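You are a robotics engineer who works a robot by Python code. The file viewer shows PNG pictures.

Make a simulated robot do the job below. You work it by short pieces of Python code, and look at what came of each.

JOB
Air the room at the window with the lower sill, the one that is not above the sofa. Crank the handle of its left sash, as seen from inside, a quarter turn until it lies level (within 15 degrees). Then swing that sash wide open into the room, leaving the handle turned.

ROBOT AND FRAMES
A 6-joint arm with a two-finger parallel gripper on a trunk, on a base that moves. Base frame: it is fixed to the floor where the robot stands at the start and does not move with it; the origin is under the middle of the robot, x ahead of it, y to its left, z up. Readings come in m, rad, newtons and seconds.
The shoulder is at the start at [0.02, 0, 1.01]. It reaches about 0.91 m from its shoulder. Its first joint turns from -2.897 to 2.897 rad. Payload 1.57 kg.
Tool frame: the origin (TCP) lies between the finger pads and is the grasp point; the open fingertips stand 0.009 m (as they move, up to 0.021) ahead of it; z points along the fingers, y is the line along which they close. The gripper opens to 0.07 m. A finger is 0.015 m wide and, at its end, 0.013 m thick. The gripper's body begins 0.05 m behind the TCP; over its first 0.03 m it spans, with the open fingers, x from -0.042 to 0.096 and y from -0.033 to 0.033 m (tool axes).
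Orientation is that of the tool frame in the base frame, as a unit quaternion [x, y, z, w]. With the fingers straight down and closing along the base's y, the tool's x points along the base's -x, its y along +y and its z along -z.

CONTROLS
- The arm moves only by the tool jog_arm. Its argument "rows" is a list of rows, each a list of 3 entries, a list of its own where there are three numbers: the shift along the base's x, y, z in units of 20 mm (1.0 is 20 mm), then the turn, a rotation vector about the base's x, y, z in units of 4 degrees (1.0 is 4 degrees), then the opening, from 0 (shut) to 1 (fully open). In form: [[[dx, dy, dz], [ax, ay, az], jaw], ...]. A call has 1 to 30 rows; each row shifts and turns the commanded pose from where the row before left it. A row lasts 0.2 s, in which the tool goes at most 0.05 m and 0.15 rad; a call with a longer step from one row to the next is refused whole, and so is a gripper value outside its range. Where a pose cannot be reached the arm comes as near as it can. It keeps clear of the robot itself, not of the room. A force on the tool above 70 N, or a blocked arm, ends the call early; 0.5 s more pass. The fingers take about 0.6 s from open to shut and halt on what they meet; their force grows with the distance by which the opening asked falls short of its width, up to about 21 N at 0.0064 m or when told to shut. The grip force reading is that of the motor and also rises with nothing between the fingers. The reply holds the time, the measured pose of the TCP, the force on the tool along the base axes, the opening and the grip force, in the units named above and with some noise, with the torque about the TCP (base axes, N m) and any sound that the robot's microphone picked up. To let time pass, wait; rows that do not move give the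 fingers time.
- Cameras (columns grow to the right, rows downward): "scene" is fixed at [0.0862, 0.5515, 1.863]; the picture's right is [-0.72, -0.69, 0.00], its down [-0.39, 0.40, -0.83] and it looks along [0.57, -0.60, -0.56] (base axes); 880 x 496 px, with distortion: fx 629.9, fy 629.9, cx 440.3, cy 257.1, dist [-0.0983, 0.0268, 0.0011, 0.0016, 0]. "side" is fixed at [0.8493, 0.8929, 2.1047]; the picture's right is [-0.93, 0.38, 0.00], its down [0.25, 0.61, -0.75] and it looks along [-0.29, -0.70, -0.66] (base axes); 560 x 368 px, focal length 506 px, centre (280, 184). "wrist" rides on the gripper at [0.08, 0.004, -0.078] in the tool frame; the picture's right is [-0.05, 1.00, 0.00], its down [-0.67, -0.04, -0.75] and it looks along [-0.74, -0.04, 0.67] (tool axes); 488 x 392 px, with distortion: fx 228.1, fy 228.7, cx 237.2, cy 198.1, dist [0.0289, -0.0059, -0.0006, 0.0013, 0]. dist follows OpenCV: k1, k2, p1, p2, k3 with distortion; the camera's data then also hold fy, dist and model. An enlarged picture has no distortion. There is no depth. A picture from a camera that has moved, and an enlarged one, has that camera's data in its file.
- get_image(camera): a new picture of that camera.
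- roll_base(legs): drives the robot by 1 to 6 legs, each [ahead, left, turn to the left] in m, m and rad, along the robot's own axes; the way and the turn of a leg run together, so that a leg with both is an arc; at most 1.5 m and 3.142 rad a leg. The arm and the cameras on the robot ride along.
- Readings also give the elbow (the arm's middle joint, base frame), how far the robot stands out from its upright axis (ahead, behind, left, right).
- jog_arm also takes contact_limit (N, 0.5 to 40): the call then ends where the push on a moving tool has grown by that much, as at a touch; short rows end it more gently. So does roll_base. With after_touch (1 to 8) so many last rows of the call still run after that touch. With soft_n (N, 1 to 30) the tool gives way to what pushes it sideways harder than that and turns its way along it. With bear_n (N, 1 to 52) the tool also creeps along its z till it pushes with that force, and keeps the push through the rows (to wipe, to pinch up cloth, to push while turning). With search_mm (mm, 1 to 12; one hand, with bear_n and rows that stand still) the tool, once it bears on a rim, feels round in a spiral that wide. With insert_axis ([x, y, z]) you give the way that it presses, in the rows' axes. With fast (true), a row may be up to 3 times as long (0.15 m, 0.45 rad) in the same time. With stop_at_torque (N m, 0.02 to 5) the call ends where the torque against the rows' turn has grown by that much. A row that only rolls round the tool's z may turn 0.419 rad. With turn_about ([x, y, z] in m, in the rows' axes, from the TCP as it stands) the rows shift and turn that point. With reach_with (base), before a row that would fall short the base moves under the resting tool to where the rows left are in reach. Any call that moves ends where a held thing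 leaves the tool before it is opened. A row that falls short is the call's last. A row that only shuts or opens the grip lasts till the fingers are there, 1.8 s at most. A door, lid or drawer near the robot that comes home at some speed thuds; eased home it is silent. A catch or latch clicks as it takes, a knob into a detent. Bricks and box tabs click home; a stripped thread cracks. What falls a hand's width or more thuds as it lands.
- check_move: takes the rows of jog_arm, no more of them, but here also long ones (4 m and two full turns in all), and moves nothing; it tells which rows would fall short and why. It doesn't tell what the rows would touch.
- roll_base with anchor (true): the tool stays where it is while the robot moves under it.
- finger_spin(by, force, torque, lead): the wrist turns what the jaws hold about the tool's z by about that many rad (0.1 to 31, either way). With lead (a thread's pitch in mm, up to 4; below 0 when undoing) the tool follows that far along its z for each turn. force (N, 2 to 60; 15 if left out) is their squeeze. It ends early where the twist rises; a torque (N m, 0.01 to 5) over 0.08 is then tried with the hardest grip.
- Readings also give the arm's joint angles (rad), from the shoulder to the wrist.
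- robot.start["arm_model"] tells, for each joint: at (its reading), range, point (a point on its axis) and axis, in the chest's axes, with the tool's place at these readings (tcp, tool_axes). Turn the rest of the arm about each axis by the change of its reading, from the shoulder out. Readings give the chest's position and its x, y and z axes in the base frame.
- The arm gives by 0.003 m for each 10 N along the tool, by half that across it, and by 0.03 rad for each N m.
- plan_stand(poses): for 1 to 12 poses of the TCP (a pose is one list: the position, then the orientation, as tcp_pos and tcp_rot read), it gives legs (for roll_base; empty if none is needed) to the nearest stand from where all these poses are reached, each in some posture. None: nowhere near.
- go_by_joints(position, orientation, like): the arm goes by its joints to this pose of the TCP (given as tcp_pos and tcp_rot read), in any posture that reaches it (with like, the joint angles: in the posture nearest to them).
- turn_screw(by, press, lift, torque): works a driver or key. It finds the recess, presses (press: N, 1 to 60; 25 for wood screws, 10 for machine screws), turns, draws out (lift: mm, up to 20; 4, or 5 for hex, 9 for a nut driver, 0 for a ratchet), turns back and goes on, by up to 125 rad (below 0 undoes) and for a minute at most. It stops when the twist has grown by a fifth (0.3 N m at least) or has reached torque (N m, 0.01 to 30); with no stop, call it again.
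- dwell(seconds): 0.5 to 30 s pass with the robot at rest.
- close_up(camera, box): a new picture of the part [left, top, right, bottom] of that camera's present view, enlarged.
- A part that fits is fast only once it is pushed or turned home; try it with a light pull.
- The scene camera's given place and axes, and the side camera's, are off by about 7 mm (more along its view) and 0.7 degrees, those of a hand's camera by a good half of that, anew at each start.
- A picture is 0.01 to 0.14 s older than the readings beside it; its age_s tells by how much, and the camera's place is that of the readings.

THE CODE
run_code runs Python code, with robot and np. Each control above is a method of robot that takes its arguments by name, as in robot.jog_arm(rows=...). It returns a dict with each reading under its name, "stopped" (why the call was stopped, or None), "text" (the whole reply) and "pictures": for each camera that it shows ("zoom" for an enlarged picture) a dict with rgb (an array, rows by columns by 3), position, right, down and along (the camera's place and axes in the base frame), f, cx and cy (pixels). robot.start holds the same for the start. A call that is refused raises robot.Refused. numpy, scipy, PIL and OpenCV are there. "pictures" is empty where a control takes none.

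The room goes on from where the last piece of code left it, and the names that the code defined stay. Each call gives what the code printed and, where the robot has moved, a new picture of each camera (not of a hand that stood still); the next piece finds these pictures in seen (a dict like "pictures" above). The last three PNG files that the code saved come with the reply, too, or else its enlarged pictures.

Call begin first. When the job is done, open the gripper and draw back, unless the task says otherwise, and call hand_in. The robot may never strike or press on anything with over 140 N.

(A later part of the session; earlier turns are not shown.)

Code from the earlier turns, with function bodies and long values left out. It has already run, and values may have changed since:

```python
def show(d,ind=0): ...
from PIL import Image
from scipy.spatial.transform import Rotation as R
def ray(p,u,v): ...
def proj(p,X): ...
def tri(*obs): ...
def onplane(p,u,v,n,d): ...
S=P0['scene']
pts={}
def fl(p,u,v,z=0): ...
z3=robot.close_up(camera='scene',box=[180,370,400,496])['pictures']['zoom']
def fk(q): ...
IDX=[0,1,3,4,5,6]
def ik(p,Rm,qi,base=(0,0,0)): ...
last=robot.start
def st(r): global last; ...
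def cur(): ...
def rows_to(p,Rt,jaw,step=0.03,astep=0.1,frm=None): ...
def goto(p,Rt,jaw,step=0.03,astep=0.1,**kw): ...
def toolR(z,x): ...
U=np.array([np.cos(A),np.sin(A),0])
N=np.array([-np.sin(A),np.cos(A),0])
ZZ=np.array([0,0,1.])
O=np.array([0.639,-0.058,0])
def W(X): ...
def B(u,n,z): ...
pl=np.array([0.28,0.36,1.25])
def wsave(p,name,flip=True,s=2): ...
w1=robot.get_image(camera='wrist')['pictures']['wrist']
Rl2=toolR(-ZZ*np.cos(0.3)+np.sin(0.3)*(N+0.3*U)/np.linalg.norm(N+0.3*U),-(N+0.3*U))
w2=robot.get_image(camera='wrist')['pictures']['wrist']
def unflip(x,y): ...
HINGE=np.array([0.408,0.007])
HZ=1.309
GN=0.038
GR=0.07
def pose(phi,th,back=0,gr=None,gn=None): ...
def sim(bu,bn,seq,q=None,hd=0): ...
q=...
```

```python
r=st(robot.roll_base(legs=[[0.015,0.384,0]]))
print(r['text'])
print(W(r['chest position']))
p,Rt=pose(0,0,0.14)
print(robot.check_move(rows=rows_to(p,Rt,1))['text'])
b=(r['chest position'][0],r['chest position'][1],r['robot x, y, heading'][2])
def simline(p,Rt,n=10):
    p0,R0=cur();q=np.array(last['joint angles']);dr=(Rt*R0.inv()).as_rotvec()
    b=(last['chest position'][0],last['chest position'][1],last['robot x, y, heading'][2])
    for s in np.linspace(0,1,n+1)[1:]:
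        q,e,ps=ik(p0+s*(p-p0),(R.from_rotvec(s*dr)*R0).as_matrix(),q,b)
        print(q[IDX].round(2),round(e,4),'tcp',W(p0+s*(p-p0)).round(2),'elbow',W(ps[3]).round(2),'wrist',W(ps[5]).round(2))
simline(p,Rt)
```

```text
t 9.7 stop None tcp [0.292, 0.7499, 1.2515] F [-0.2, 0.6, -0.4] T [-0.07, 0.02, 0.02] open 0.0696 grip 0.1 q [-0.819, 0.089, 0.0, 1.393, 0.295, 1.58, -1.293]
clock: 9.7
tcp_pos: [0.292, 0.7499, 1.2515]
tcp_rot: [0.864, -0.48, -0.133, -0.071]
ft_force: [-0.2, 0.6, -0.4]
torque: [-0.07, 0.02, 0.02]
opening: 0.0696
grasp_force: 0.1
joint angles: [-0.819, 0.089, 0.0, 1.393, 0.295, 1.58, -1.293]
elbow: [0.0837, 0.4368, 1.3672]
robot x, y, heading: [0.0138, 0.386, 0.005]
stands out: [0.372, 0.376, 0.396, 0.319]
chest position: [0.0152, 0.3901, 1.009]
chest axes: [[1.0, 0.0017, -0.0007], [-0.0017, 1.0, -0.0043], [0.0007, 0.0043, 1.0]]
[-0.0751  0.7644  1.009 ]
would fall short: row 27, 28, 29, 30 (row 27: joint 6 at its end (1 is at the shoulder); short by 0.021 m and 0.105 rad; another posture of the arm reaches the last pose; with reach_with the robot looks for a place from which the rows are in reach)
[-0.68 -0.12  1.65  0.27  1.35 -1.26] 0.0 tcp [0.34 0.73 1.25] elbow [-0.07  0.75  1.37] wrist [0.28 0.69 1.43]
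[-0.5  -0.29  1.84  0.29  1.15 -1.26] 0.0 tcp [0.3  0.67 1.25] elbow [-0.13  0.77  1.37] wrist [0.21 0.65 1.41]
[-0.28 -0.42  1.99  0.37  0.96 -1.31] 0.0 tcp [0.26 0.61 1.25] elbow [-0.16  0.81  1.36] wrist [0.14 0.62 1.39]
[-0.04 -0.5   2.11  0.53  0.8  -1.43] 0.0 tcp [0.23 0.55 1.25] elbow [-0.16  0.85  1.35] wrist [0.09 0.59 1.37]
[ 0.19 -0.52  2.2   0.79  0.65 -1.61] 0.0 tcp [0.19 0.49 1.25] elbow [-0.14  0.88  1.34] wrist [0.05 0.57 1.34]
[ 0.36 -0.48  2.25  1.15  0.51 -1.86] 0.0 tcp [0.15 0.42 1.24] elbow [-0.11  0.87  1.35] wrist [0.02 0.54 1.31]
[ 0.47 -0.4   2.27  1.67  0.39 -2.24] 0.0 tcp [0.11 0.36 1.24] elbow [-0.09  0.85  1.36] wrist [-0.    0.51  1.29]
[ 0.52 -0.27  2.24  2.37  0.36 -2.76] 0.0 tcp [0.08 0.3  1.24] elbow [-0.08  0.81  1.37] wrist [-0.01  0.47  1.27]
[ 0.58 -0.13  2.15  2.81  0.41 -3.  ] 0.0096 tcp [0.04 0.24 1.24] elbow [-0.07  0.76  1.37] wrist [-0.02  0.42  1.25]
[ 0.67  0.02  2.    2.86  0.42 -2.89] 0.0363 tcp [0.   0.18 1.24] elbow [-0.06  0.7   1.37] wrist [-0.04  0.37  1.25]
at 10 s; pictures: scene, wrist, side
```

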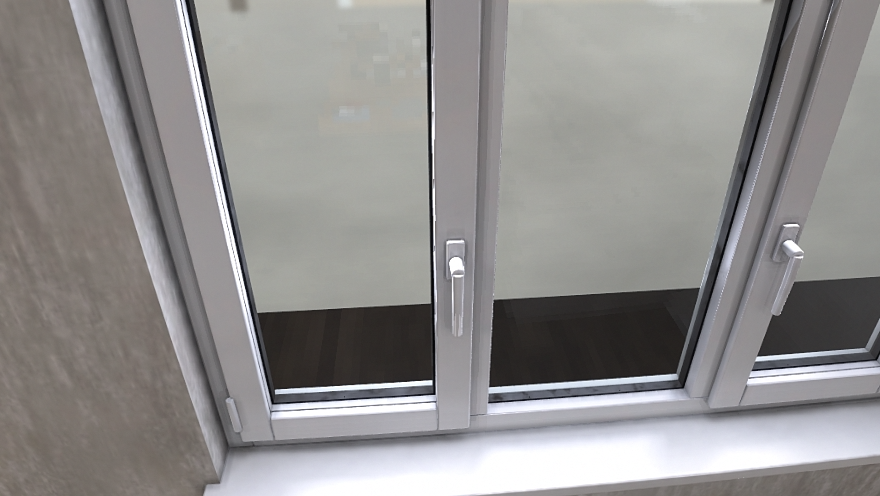

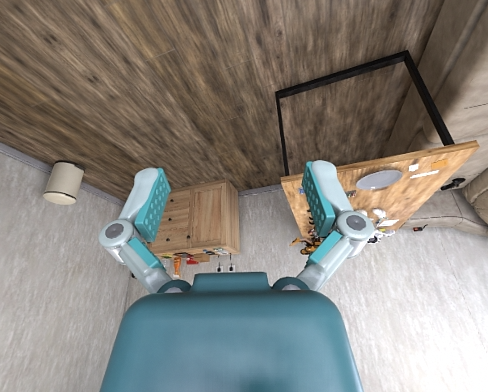

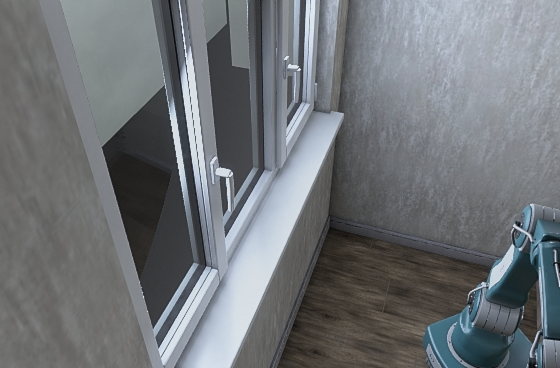

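```python
p,Rt=pose(0,0,0.16)
qg,e,ps=ik(p,Rt.as_matrix(),[0.55,0,0,2.0,0.36,-0.5,-0.32],b)
print(qg,e)
qa=np.array(last['joint angles'])
mins=[W(fk(qa+s*(qg-qa))[0]+np.array(last['chest position']))[1] for s in np.linspace(0,1,11)]
print(np.round(mins,2))
if min(mins)>0.15:
    r=st(robot.go_by_joints(position=list(map(float,p)),orientation=list(map(float,Rt.as_quat())),like=list(map(float,qg))))
    wa=robot.get_image(camera='wrist')['pictures']['wrist']; wsave(wa,'wa.png')
```

```text
[ 0.5511 -0.0179  0.      2.0746  0.3613 -0.514  -0.3192] 3.781857952958269e-12
[0.79 0.73 0.65 0.57 0.49 0.41 0.34 0.28 0.23 0.2  0.2 ]
t 14.3 stop None tcp [0.4913, 0.0728, 1.2379] F [0.9, 1.0, 0.4] T [0.0, 0.0, 0.0] open 0.0696 grip 0.0 q [0.539, -0.026, 0.0, 2.079, 0.382, -0.515, -0.339]
at 14 s; pictures: scene, wrist, side, wa.png
```

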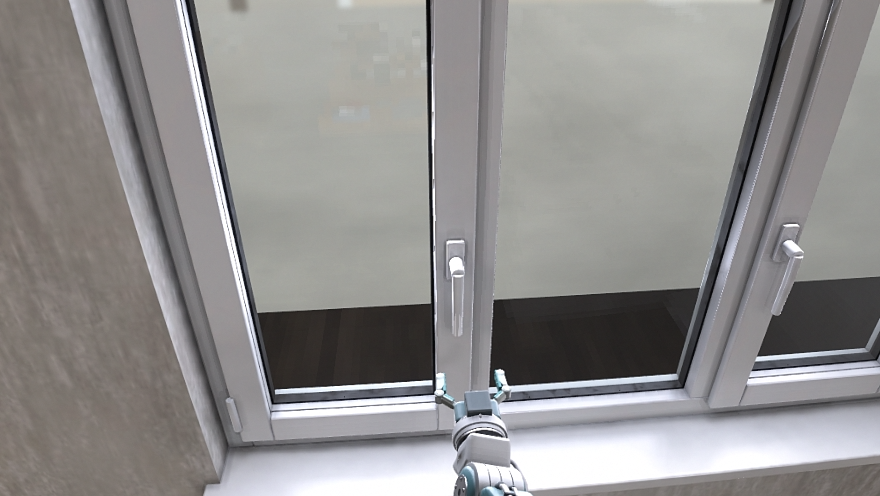

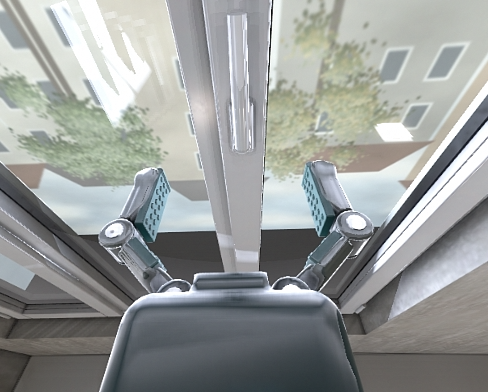

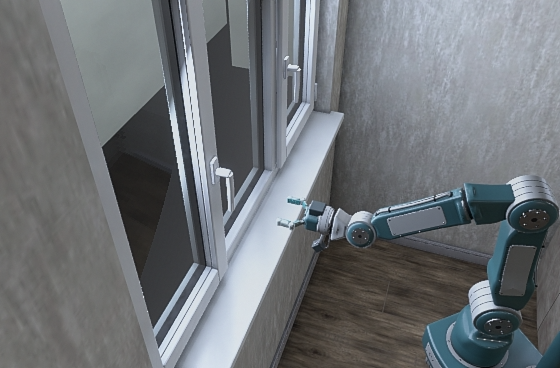

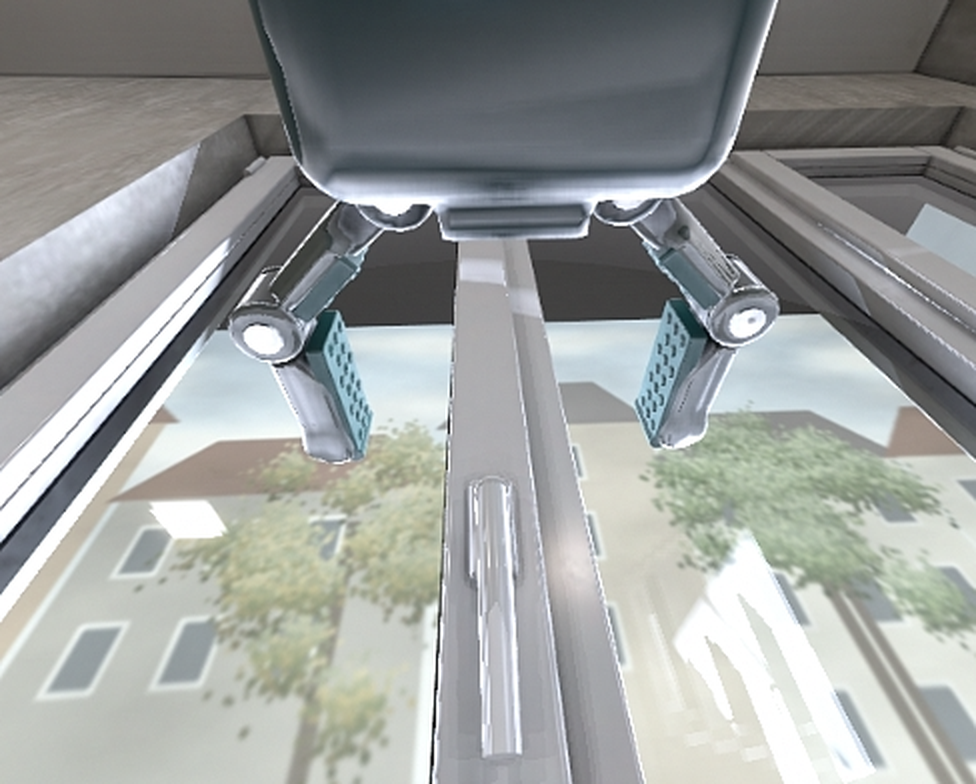

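```python
from PIL import ImageDraw
def overlay(z,P,name,s=1,flip=False):
    im=Image.fromarray(z['rgb']); im=im.resize((im.width*s,im.height*s),Image.LANCZOS); d=ImageDraw.Draw(im)
    uv=proj(z,np.array(P))
    for (x,y) in (uv+0.5)*s-0.5: d.ellipse([x-2,y-2,x+2,y+2],outline=(255,0,0))
    if flip: im=im.rotate(180)
    im.save(name); print(name,uv.round(1).tolist())
def tips(op=None):
    p,Rt=cur(); op=last['opening'] if op is None else op
    return [p+Rt.apply([0,s*(op/2+0.0065),0.009]) for s in (-1,1)]+[p]
HP=[pts[k][0] for k in ('neck_end','lever_end','ros_top_l','ros_top_r','ros_bot_l')]
za=robot.close_up(camera='wrist',box=[160,0,320,170])['pictures']['zoom']
zb=robot.close_up(camera='side',box=[200,145,340,240])['pictures']['zoom']
zc=robot.close_up(camera='scene',box=[400,340,540,430])['pictures']['zoom']
overlay(za,HP,'za.png',2);overlay(zb,HP+tips(),'zb.png',2);overlay(zc,tips(),'zc.png')
```

```text
za.png [[243.6, 312.7], [224.2, -35.4], [269.3, 322.6], [224.0, 326.4], [265.4, 205.0]]
zb.png [[126.8, 115.6], [130.4, 255.6], [57.8, 76.5], [77.2, 51.4], [67.4, 156.3], [358.2, 207.2], [316.7, 292.8], [351.4, 252.2]]
zc.png [[588.7, 174.2], [267.4, 194.0], [432.8, 209.3]]
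at 14 s; pictures: za.png, zb.png, zc.png
```

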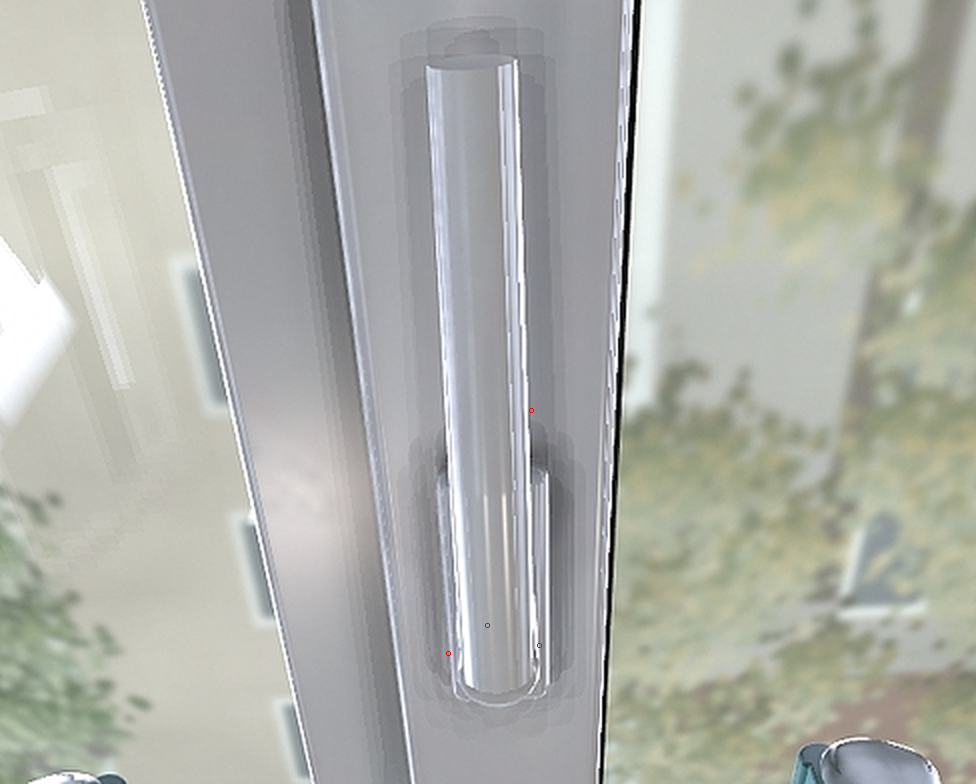

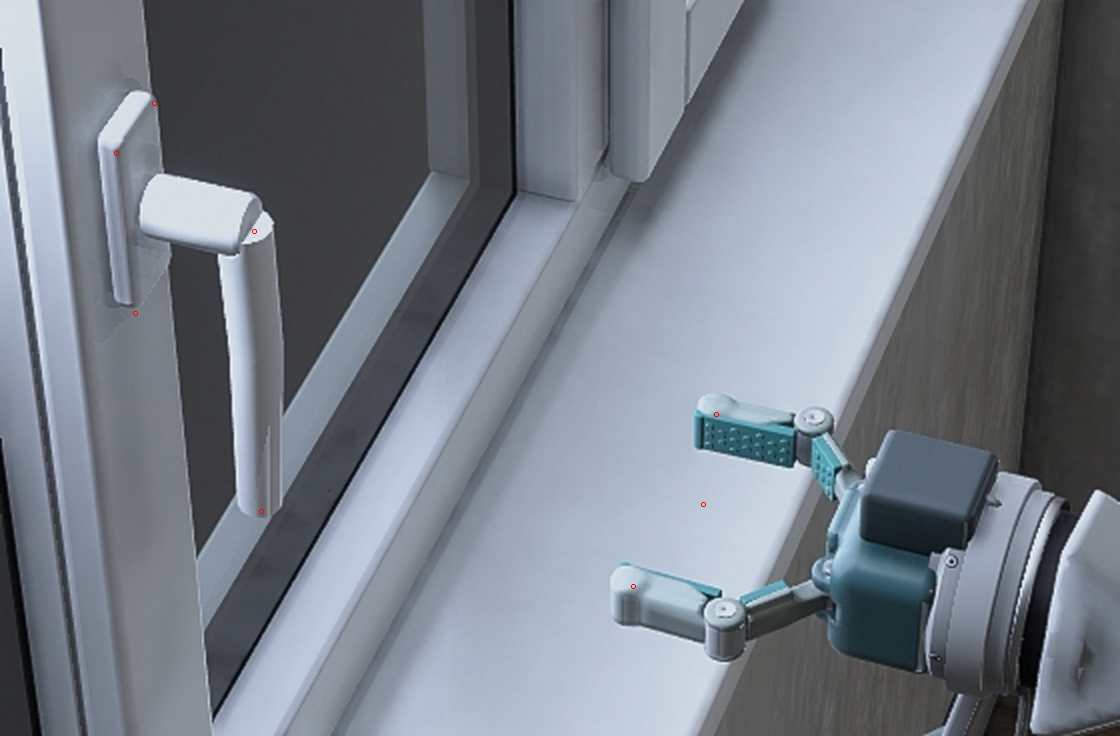

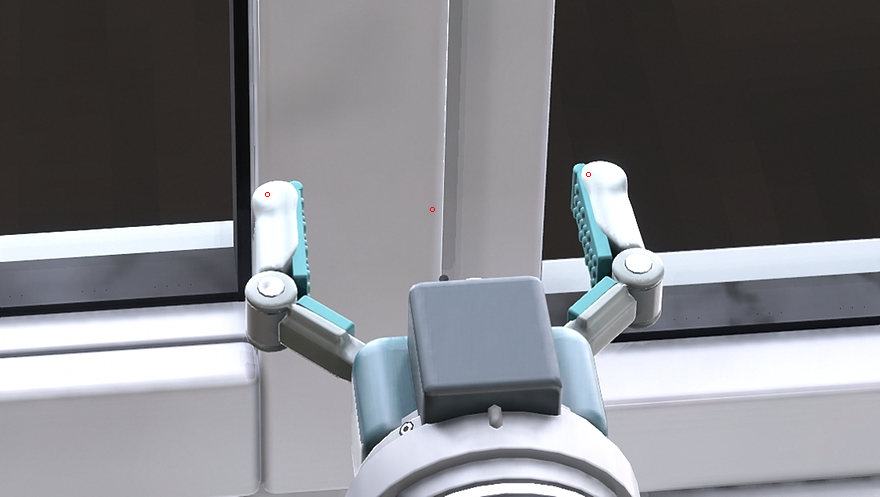

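```python
h=lambda x:(x+0.5)/2-0.5
p,Rt=cur()
for s,(a,b_) in zip((-1,1),[((714,403),(604,177)),((628,576),(273,197))]):
    X,e=tri((zb,h(a[0]),h(a[1])),(zc,*b_))
    print(W(X),e,W(p+Rt.apply([-0.0075,s*0.0415,0.0025])))
# tilt the hand down so that the camera looks at the handle from a different place
p1=B(0.09,0.17,1.30); R1=toolR(-N*np.cos(0.6)-ZZ*np.sin(0.6)-0.35*U,-ZZ)
simline(p1,R1,6)
print(robot.check_move(rows=rows_to(p1,R1,1))['text'])
```

```text
[-0.0455  0.1863  1.2365] [0.0015, 0.0015] [-0.0407  0.1948  1.2455]
[0.0398 0.1863 1.237 ] [0.0018, 0.0018] [0.0423 0.1948 1.2453]
[ 0.47 -0.02  1.99  0.83 -0.44 -0.73] 0.0 tcp [0.02 0.19 1.25] elbow [-0.06  0.72  1.37] wrist [0.03 0.38 1.27]
[ 0.41  0.    1.89  1.33 -0.45 -1.19] 0.0 tcp [0.03 0.19 1.26] elbow [-0.05  0.71  1.37] wrist [0.05 0.37 1.29]
[ 0.36  0.04  1.77  1.72 -0.54 -1.54] 0.0 tcp [0.05 0.18 1.27] elbow [-0.05  0.7   1.37] wrist [0.08 0.36 1.32]
[ 0.31  0.09  1.63  1.98 -0.68 -1.77] 0.0 tcp [0.06 0.18 1.28] elbow [-0.04  0.68  1.37] wrist [0.11 0.35 1.35]
[ 0.28  0.16  1.48  2.15 -0.84 -1.92] 0.0 tcp [0.08 0.17 1.29] elbow [-0.03  0.66  1.36] wrist [0.13 0.34 1.38]
[ 0.25  0.24  1.3   2.27 -1.02 -2.02] 0.0 tcp [0.09 0.17 1.3 ] elbow [-0.01  0.64  1.35] wrist [0.15 0.32 1.4 ]
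every row is in reach
at 14 s; pictures: scene, wrist, side
```

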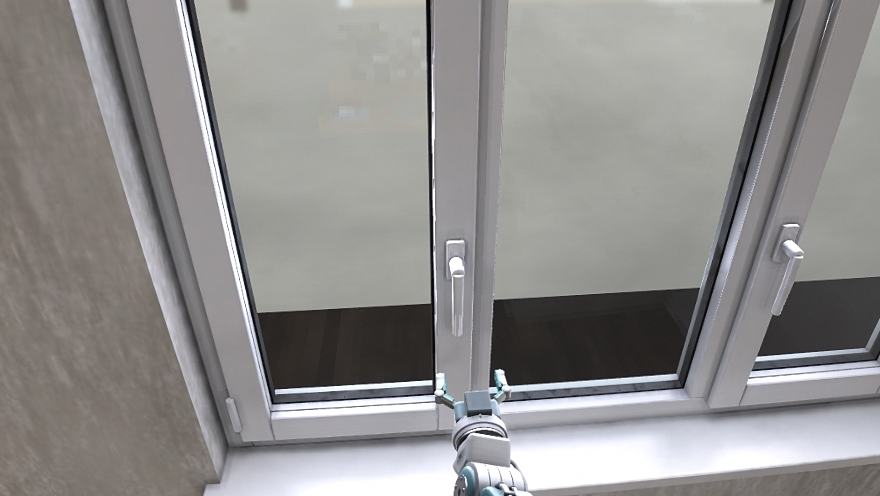

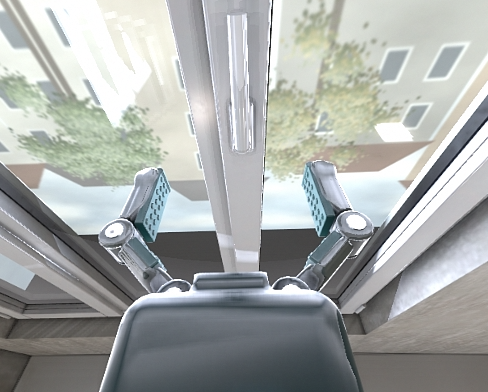

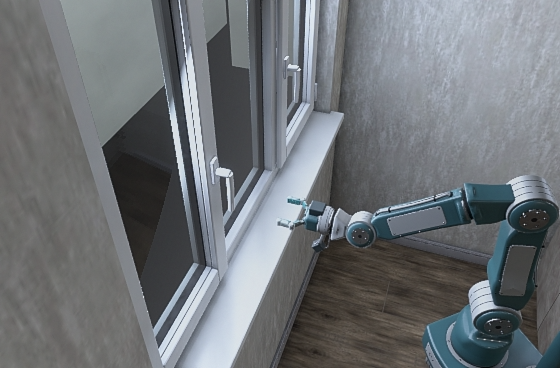

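```python
p1=B(0.09,0.14,1.27); R1=toolR(-N*np.cos(0.35)-ZZ*np.sin(0.35)-0.45*U,-ZZ)
simline(p1,R1,4)
r=goto(p1,R1,1,step=0.02,astep=0.06)
wb=robot.get_image(camera='wrist')['pictures']['wrist']
off=0.0037*U+0.0085*N+0.0085*ZZ
uv=proj(wb,np.array(HP)+off);print(uv)
c=uv.mean(0)
zd=robot.close_up(camera='wrist',box=[int(c[0]-100),0,int(c[0]+100),200])['pictures']['zoom']
overlay(zd,np.array(HP)+off,'zd.png',2)
```

```text
[ 0.44  0.03  1.96  0.91 -0.51 -0.8 ] 0.0 tcp [0.02 0.18 1.25] elbow [-0.05  0.7   1.37] wrist [0.04 0.37 1.26]
[ 0.35  0.09  1.81  1.35 -0.6  -1.19] 0.0 tcp [0.05 0.17 1.25] elbow [-0.04  0.68  1.37] wrist [0.09 0.35 1.28]
[ 0.29  0.18  1.64  1.65 -0.75 -1.45] 0.0 tcp [0.07 0.15 1.26] elbow [-0.02  0.65  1.36] wrist [0.13 0.33 1.31]
[ 0.24  0.29  1.43  1.86 -0.92 -1.62] 0.0 tcp [0.09 0.14 1.27] elbow [-0.    0.62  1.35] wrist [0.17 0.3  1.33]
t 16.9 stop None tcp [0.5917, 0.1007, 1.2711] F [-0.3, -0.7, -0.3] T [-0.03, 0.01, -0.03] open 0.0696 grip 0.0 q [0.239, 0.284, 0.0, 1.433, 1.861, -0.916, -1.628]
[[202.0972 177.4021]
 [184.7561  24.1748]
 [232.8028 190.8682]
 [213.6515 188.0221]
 [227.9432 134.5568]]
zd.png [[223.7, 346.4], [190.2, 46.2], [285.1, 373.3], [246.8, 367.6], [275.4, 261.2]]
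at 17 s; pictures: scene, wrist, side, zd.png
```

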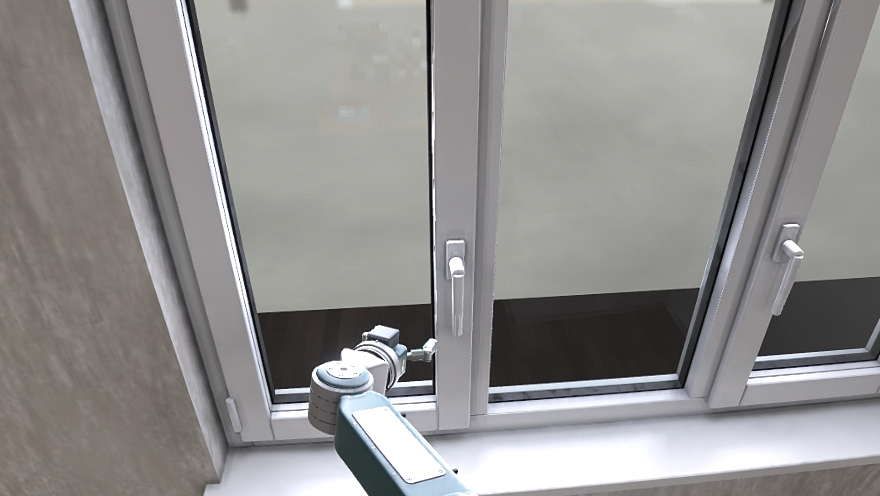

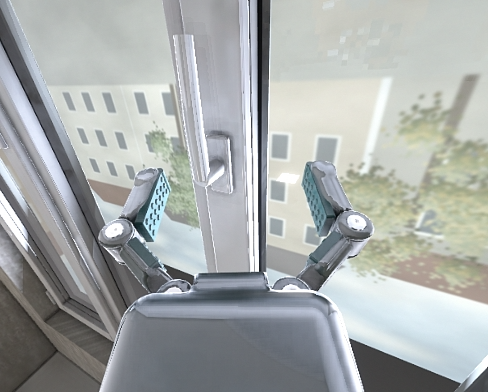

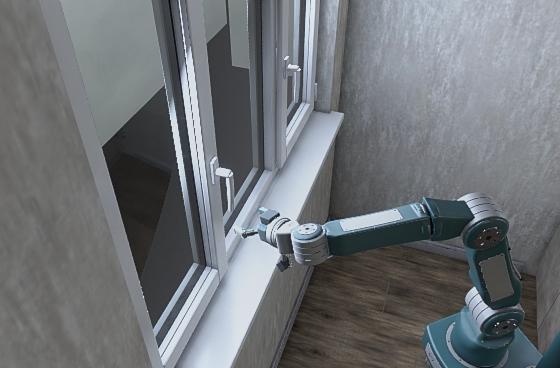

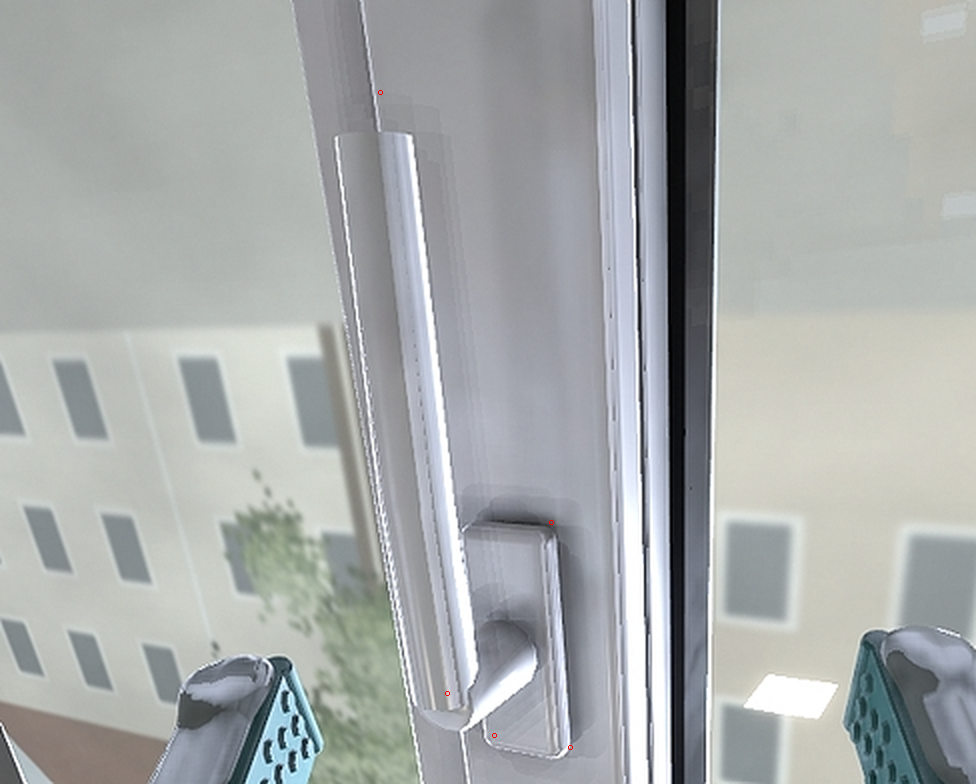

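```python
for nm,a,b_ in [('lever end',(472,62),(375,133)),('neck end',(499,678),(445,705)),('ros tl',(545,696),(557,752)),('ros bl',(544,472),(546,531))]:
    X,e=tri((za,h(a[0]),h(a[1])),(zd,h(b_[0]),h(b_[1])))
    print(nm,W(X),e)
print('width',W(onplane(za,h(427),h(68),N,N@O+0.053))-W(onplane(za,h(519),h(62),N,N@O+0.053)))
```

```text
lever end [0.0015 0.0515 1.1982] [0.0001, 0.0001]
neck end [0.0016 0.0543 1.3203] [0.0011, 0.0011]
ros tl [0.0143 0.021  1.3497] [0.0, 0.0]
ros bl [0.0145 0.0182 1.2844] [0.0002, 0.0002]
width [-0.0152 -0.      0.    ]
at 17 s; pictures: none, as the robot has not moved
```

```python
O=O+0.0015*U+0.009*N
HZ=1.318;GN=0.042;GR=0.075;HINGE=np.array([0.410,0.006])
p,Rt=pose(0,0,0.06)
r=goto(p,Rt,0.7,step=0.02,astep=0.06)
p,Rt=pose(0,0,0)
r=goto(p,Rt,0.7,step=0.008,contact_limit=6)
print(W(r['tcp_pos']),np.degrees((cur()[1]*Rt.inv()).as_rotvec()))
zb=robot.close_up(camera='side',box=[190,145,290,225])['pictures']['zoom']
zc=robot.close_up(camera='scene',box=[400,230,520,350])['pictures']['zoom']
```

```text
t 19.4 stop None tcp [0.5594, 0.0171, 1.2418] F [-0.5, -0.2, -0.1] T [-0.02, -0.02, 0.01] open 0.0488 grip 0.0 q [0.567, 0.197, 0.0, 1.803, 0.374, -0.461, -0.332]
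t 22.8 stop None tcp [0.5989, -0.0226, 1.2455] F [-0.1, -0.5, 0.0] T [0.02, 0.01, -0.01] open 0.0488 grip 0.1 q [0.592, 0.342, 0.0, 1.59, 0.346, -0.382, -0.325]
[-0.0014  0.0445  1.2455] [-0.0473  0.1044  0.482 ]
at 23 s; pictures: scene, wrist, side, 033_zoom.png, 034_zoom.png
```

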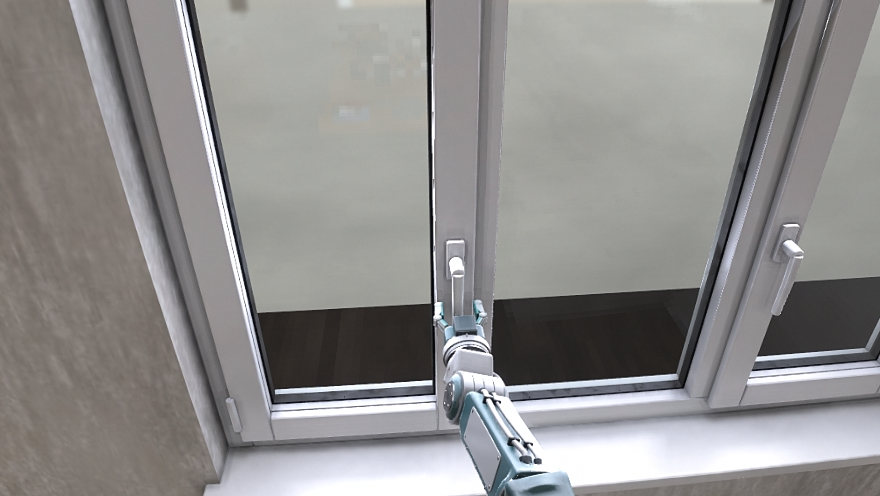

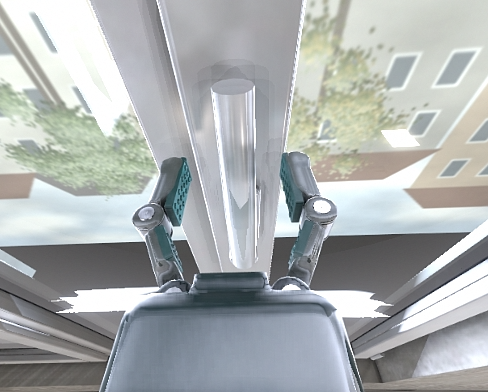

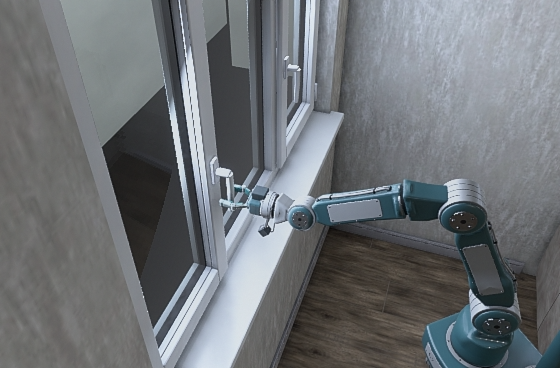

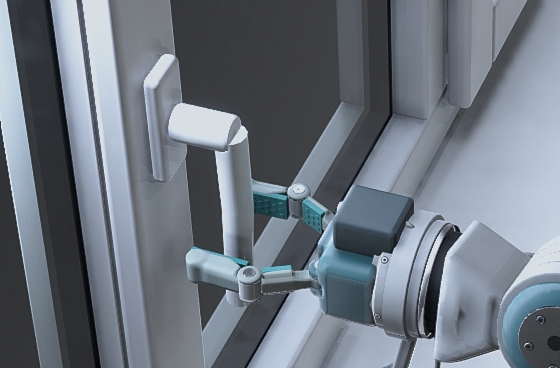

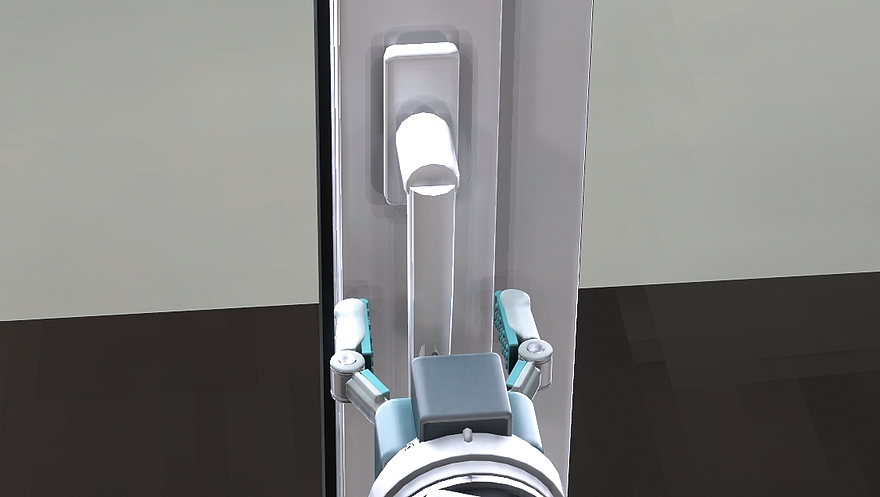

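```python
GN=0.046
p,Rt=pose(0,0,0)
r=goto(p,Rt,0.7)
r=st(robot.jog_arm(rows=[[[0,0,0],[0,0,0],0.35]]+[[[0,0,0],[0,0,0],0]]*4))
print(W(r['tcp_pos']),np.degrees((cur()[1]*Rt.inv()).as_rotvec()))
print(r['text'])
zb=robot.close_up(camera='side',box=[190,145,290,225])['pictures']['zoom']
zc=robot.close_up(camera='wrist',box=[150,60,330,300])['pictures']['zoom']
```

```text
t 23.3 stop None tcp [0.6003, -0.0203, 1.2422] F [0.7, 0.7, 0.6] T [-0.02, 0.0, 0.02] open 0.0488 grip 0.0 q [0.586, 0.34, 0.0, 1.6, 0.374, -0.393, -0.349]
t 25.3 stop None tcp [0.6002, -0.0191, 1.2417] F [2.8, 1.5, 0.2] T [-0.05, -0.1, -0.01] open 0.0165 grip 20.6 q [0.586, 0.339, 0.0, 1.602, 0.372, -0.389, -0.349]
[0.0021 0.0458 1.2417] [ 0.0671  0.4078 -0.0303]
clock: 25.3
tcp_pos: [0.6002, -0.0191, 1.2417]
tcp_rot: [0.249, 0.664, -0.25, 0.659]
ft_force: [2.8, 1.5, 0.2]
mean force: [1.43, 1.26, 0.13]
torque: [-0.05, -0.1, -0.01]
opening: 0.0165
grasp_force: 20.6
joint angles: [0.586, 0.339, 0.0, 1.602, 0.372, -0.389, -0.349]
elbow: [0.1676, 0.2977, 1.3389]
joints allow a turn about the tool's z of: [3.316, -2.618]
robot x, y, heading: [0.0139, 0.3857, 0.005]
stands out: [0.613, 0.375, 0.331, 0.434]
chest position: [0.0165, 0.3841, 1.0092]
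chest axes: [[1.0, 0.0017, -0.0014], [-0.0017, 1.0, -0.0001], [0.0014, 0.0001, 1.0]]
at 25 s; pictures: scene, wrist, side, 038_zoom.png, 039_zoom.png
```

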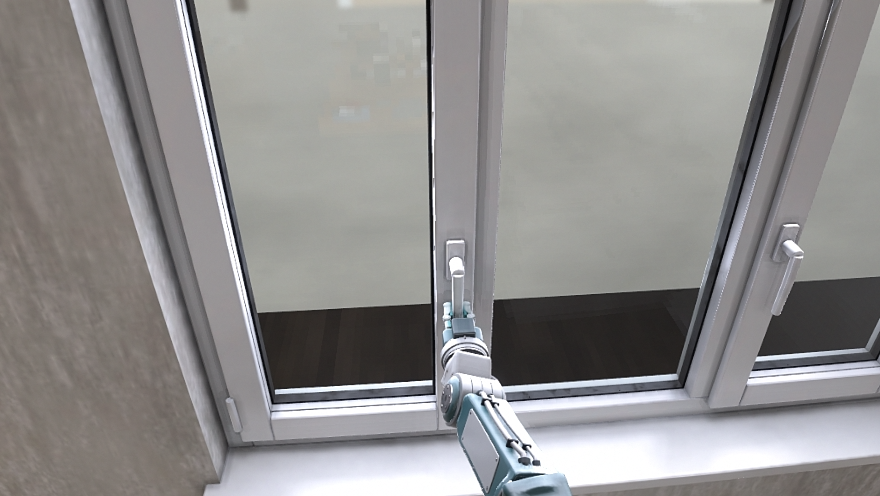

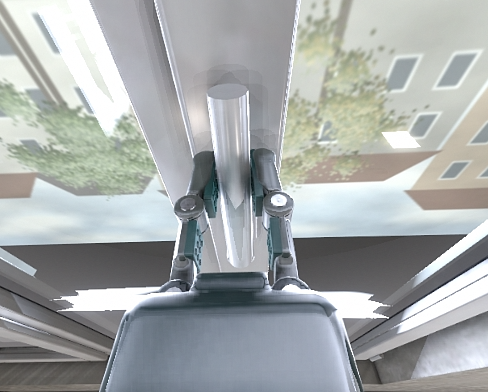

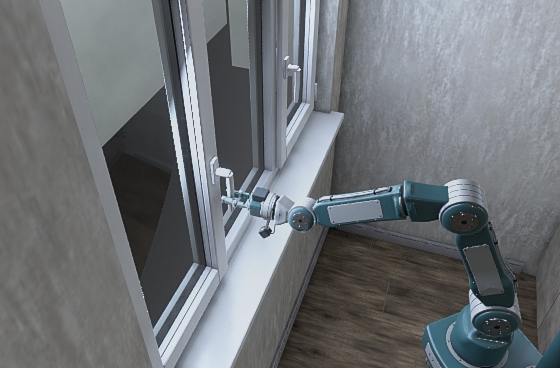

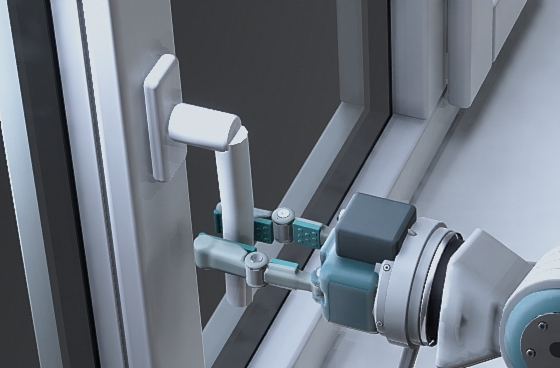

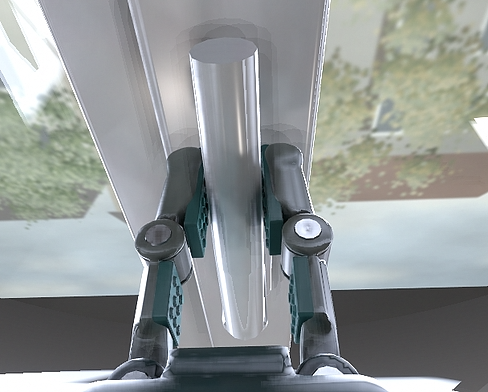

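```python
def arc(seq,jaw=0):
    rows=[]
    for (a,b_) in zip(seq[:-1],seq[1:]):
        p0,R0=pose(np.radians(a[0]),np.radians(a[1]),*a[2:]);p1,R1=pose(np.radians(b_[0]),np.radians(b_[1]),*b_[2:])
        rows.append([list(map(float,(p1-p0)/0.02)),list(map(float,np.degrees((R1*R0.inv()).as_rotvec())/4)),jaw])
    return rows
STILL=lambda j,n=3:[[[0,0,0],[0,0,0],j]]*n
def rep(r):
    st(r); F=np.array(r.get('mean force',r['ft_force'])); Rt=cur()[1]
    print('  W',W(r['tcp_pos']),'F(u,n,z)',np.array([F@U,F@N,F[2]]).round(1),'F tool',Rt.inv().apply(F).round(1),'T tool',Rt.inv().apply(r['torque']).round(2))
    for l in r['text'].split('\n'):
        if 'sound' in l or 'heard' in l or 'click' in l or 'stop' in l: print('  ',l)
    return r
r=rep(robot.jog_arm(rows=arc([(a,0) for a in np.arange(0,20.1,2.5)])+STILL(0),contact_limit=30))
print(r['text'])
```

```text
t 27.2 stop stopped in row 7: the force on the tool changed by as much as was asked; the commanded pose now lies on the row's line, as far along as the tool got tcp [0.5993, -0.0177, 1.2439] F [-6.9, -4.4, 0.3] T [-0.19, 0.21, -0.05] open 0.0197 grip 21.0 q [0.572, 0.337, 0.0, 1.599, 0.463, -0.403, -0.227]
  W [0.0026 0.0474 1.2439] F(u,n,z) [-7.9  2.3  0.3] F tool [-1.9 -7.7 -2.1] T tool [ 0.06  0.01 -0.28]
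   stopped in row 7: the force on the tool changed by as much as was asked; the commanded pose now lies on the row's line, as far along as the tool got
clock: 27.2
tcp_pos: [0.5993, -0.0177, 1.2439]
tcp_rot: [0.324, 0.63, -0.189, 0.68]
ft_force: [-6.9, -4.4, 0.3]
torque: [-0.19, 0.21, -0.05]
opening: 0.0197
grasp_force: 21.0
joint angles: [0.572, 0.337, 0.0, 1.599, 0.463, -0.403, -0.227]
elbow: [0.1655, 0.301, 1.3373]
joints allow a turn about the tool's z of: [3.142, -2.793]
robot x, y, heading: [0.0141, 0.3861, 0.005]
stands out: [0.615, 0.375, 0.331, 0.435]
chest position: [0.0166, 0.3844, 1.0094]
chest axes: [[1.0, 0.0022, -0.0007], [-0.0022, 1.0, 0.001], [0.0007, -0.001, 1.0]]
stopped in row 7: the force on the tool changed by as much as was asked; the commanded pose now lies on the row's line, as far along as the tool got
at 27 s; pictures: scene, wrist, side
```

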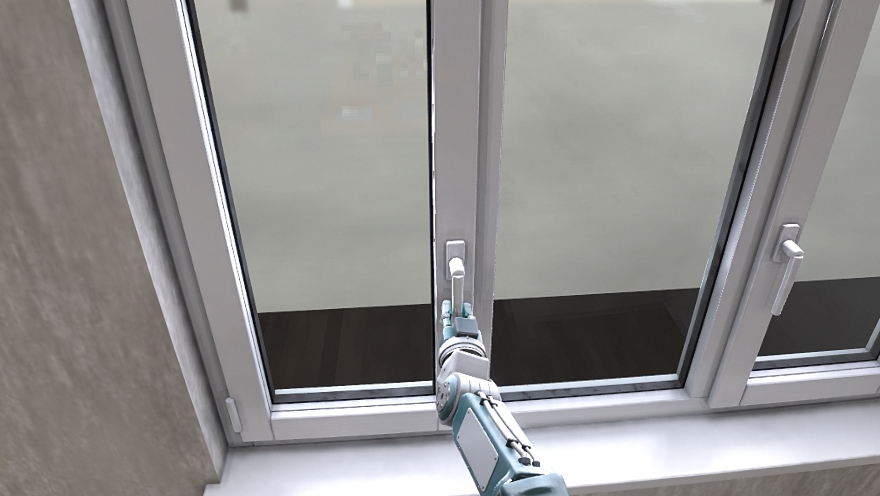

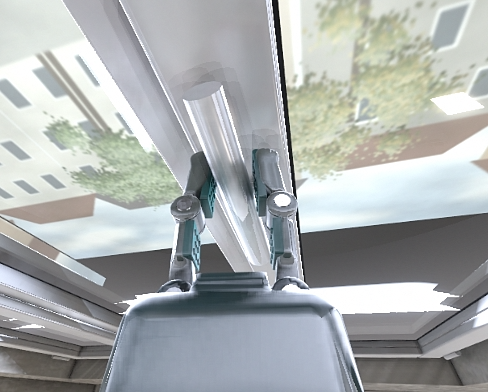

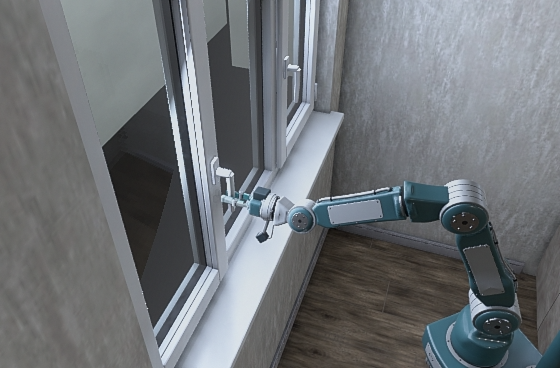

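```python
p,Rt=pose(0,0,0)
print(np.degrees((cur()[1]*Rt.inv()).as_rotvec())@(-N))
z1b=robot.close_up(camera='scene',box=[400,225,520,345])['pictures']['zoom']
r=goto(p+0.002*U,Rt,0,step=0.004,astep=0.04)
r=rep(robot.jog_arm(rows=STILL(0,4)))
z2b=robot.close_up(camera='side',box=[185,140,265,220])['pictures']['zoom']
```

```text
11.68539261776835
t 28.9 stop None tcp [0.6004, -0.017, 1.2429] F [-6.4, -0.7, 0.6] T [0.13, -0.15, -0.07] open 0.0164 grip 21.1 q [0.581, 0.34, 0.0, 1.6, 0.379, -0.394, -0.34]
t 29.7 stop None tcp [0.6004, -0.017, 1.2429] F [-7.6, -0.7, 0.7] T [0.06, -0.1, -0.08] open 0.0164 grip 21.4 q [0.581, 0.34, 0.0, 1.6, 0.379, -0.394, -0.342]
  W [0.0038 0.0471 1.2429] F(u,n,z) [-5.4  4.7 -0.1] F tool [ 0.1 -5.4 -4.7] T tool [ 0.08 -0.04  0.11]
at 30 s; pictures: scene, wrist, side, 043_zoom.png, 046_zoom.png
```

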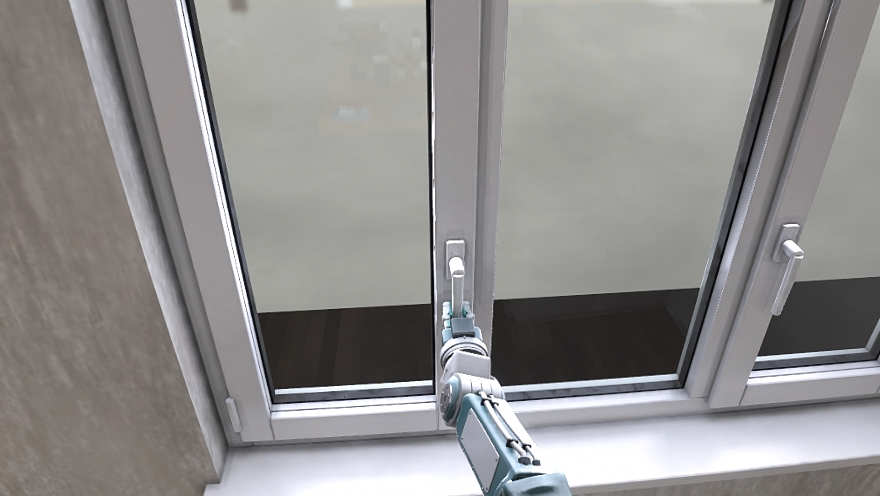

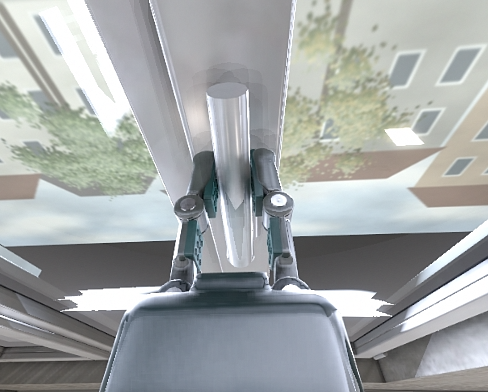

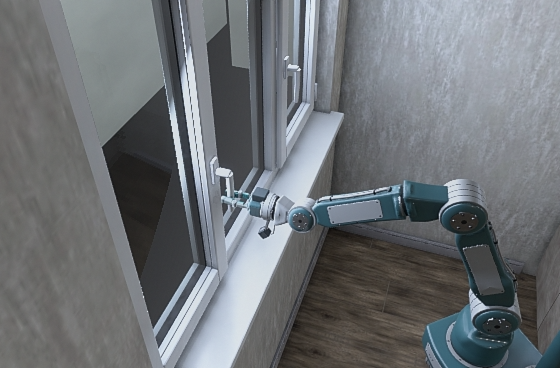

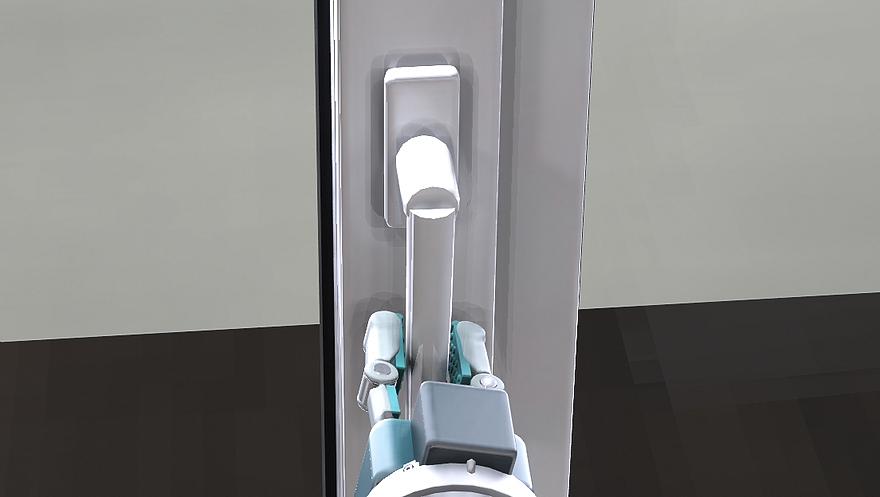

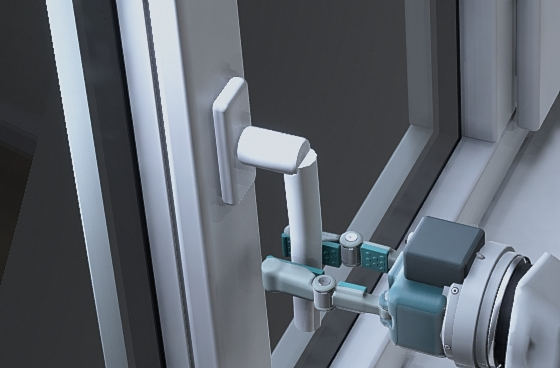

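```python
for i in range(3):
    r=rep(robot.jog_arm(rows=arc([(-3*i-a,0) for a in (0,1,2,3)])+STILL(0,4),contact_limit=18))
    F=np.array(r.get('mean force',r['ft_force']))
    if r['stopped'] or abs(F@U)>18: break
z1b=robot.close_up(camera='scene',box=[400,225,520,345])['pictures']['zoom']
```

```text
t 31.3 stop None tcp [0.6005, -0.0171, 1.243] F [-1.2, 2.5, -0.8] T [0.22, -0.26, -0.06] open 0.0167 grip 21.0 q [0.586, 0.34, 0.0, 1.6, 0.354, -0.393, -0.363]
  W [0.0038 0.0469 1.243 ] F(u,n,z) [ 0.3  3.2 -0.1] F tool [ 0.1  0.3 -3.2] T tool [ 0.06 -0.05  0.34]
t 32.9 stop None tcp [0.6005, -0.0172, 1.2434] F [6.0, 6.4, -0.1] T [0.37, -0.23, 0.07] open 0.0176 grip 20.8 q [0.59, 0.34, 0.0, 1.6, 0.333, -0.391, -0.394]
  W [0.0037 0.0469 1.2434] F(u,n,z) [ 9.3 -0.4 -0. ] F tool [-0.7  9.3  0.5] T tool [-0.07  0.06  0.43]
t 34.5 stop None tcp [0.5999, -0.0186, 1.2446] F [14.6, 12.7, -0.2] T [0.23, -0.34, 0.0] open 0.0188 grip 20.9 q [0.595, 0.34, 0.0, 1.599, 0.312, -0.386, -0.428]
  W [0.0023 0.0464 1.2446] F(u,n,z) [19.  -2.9  0. ] F tool [-2.7 18.8  3.2] T tool [ 0.02 -0.11  0.4 ]
at 35 s; pictures: scene, wrist, side, 051_zoom.png
```

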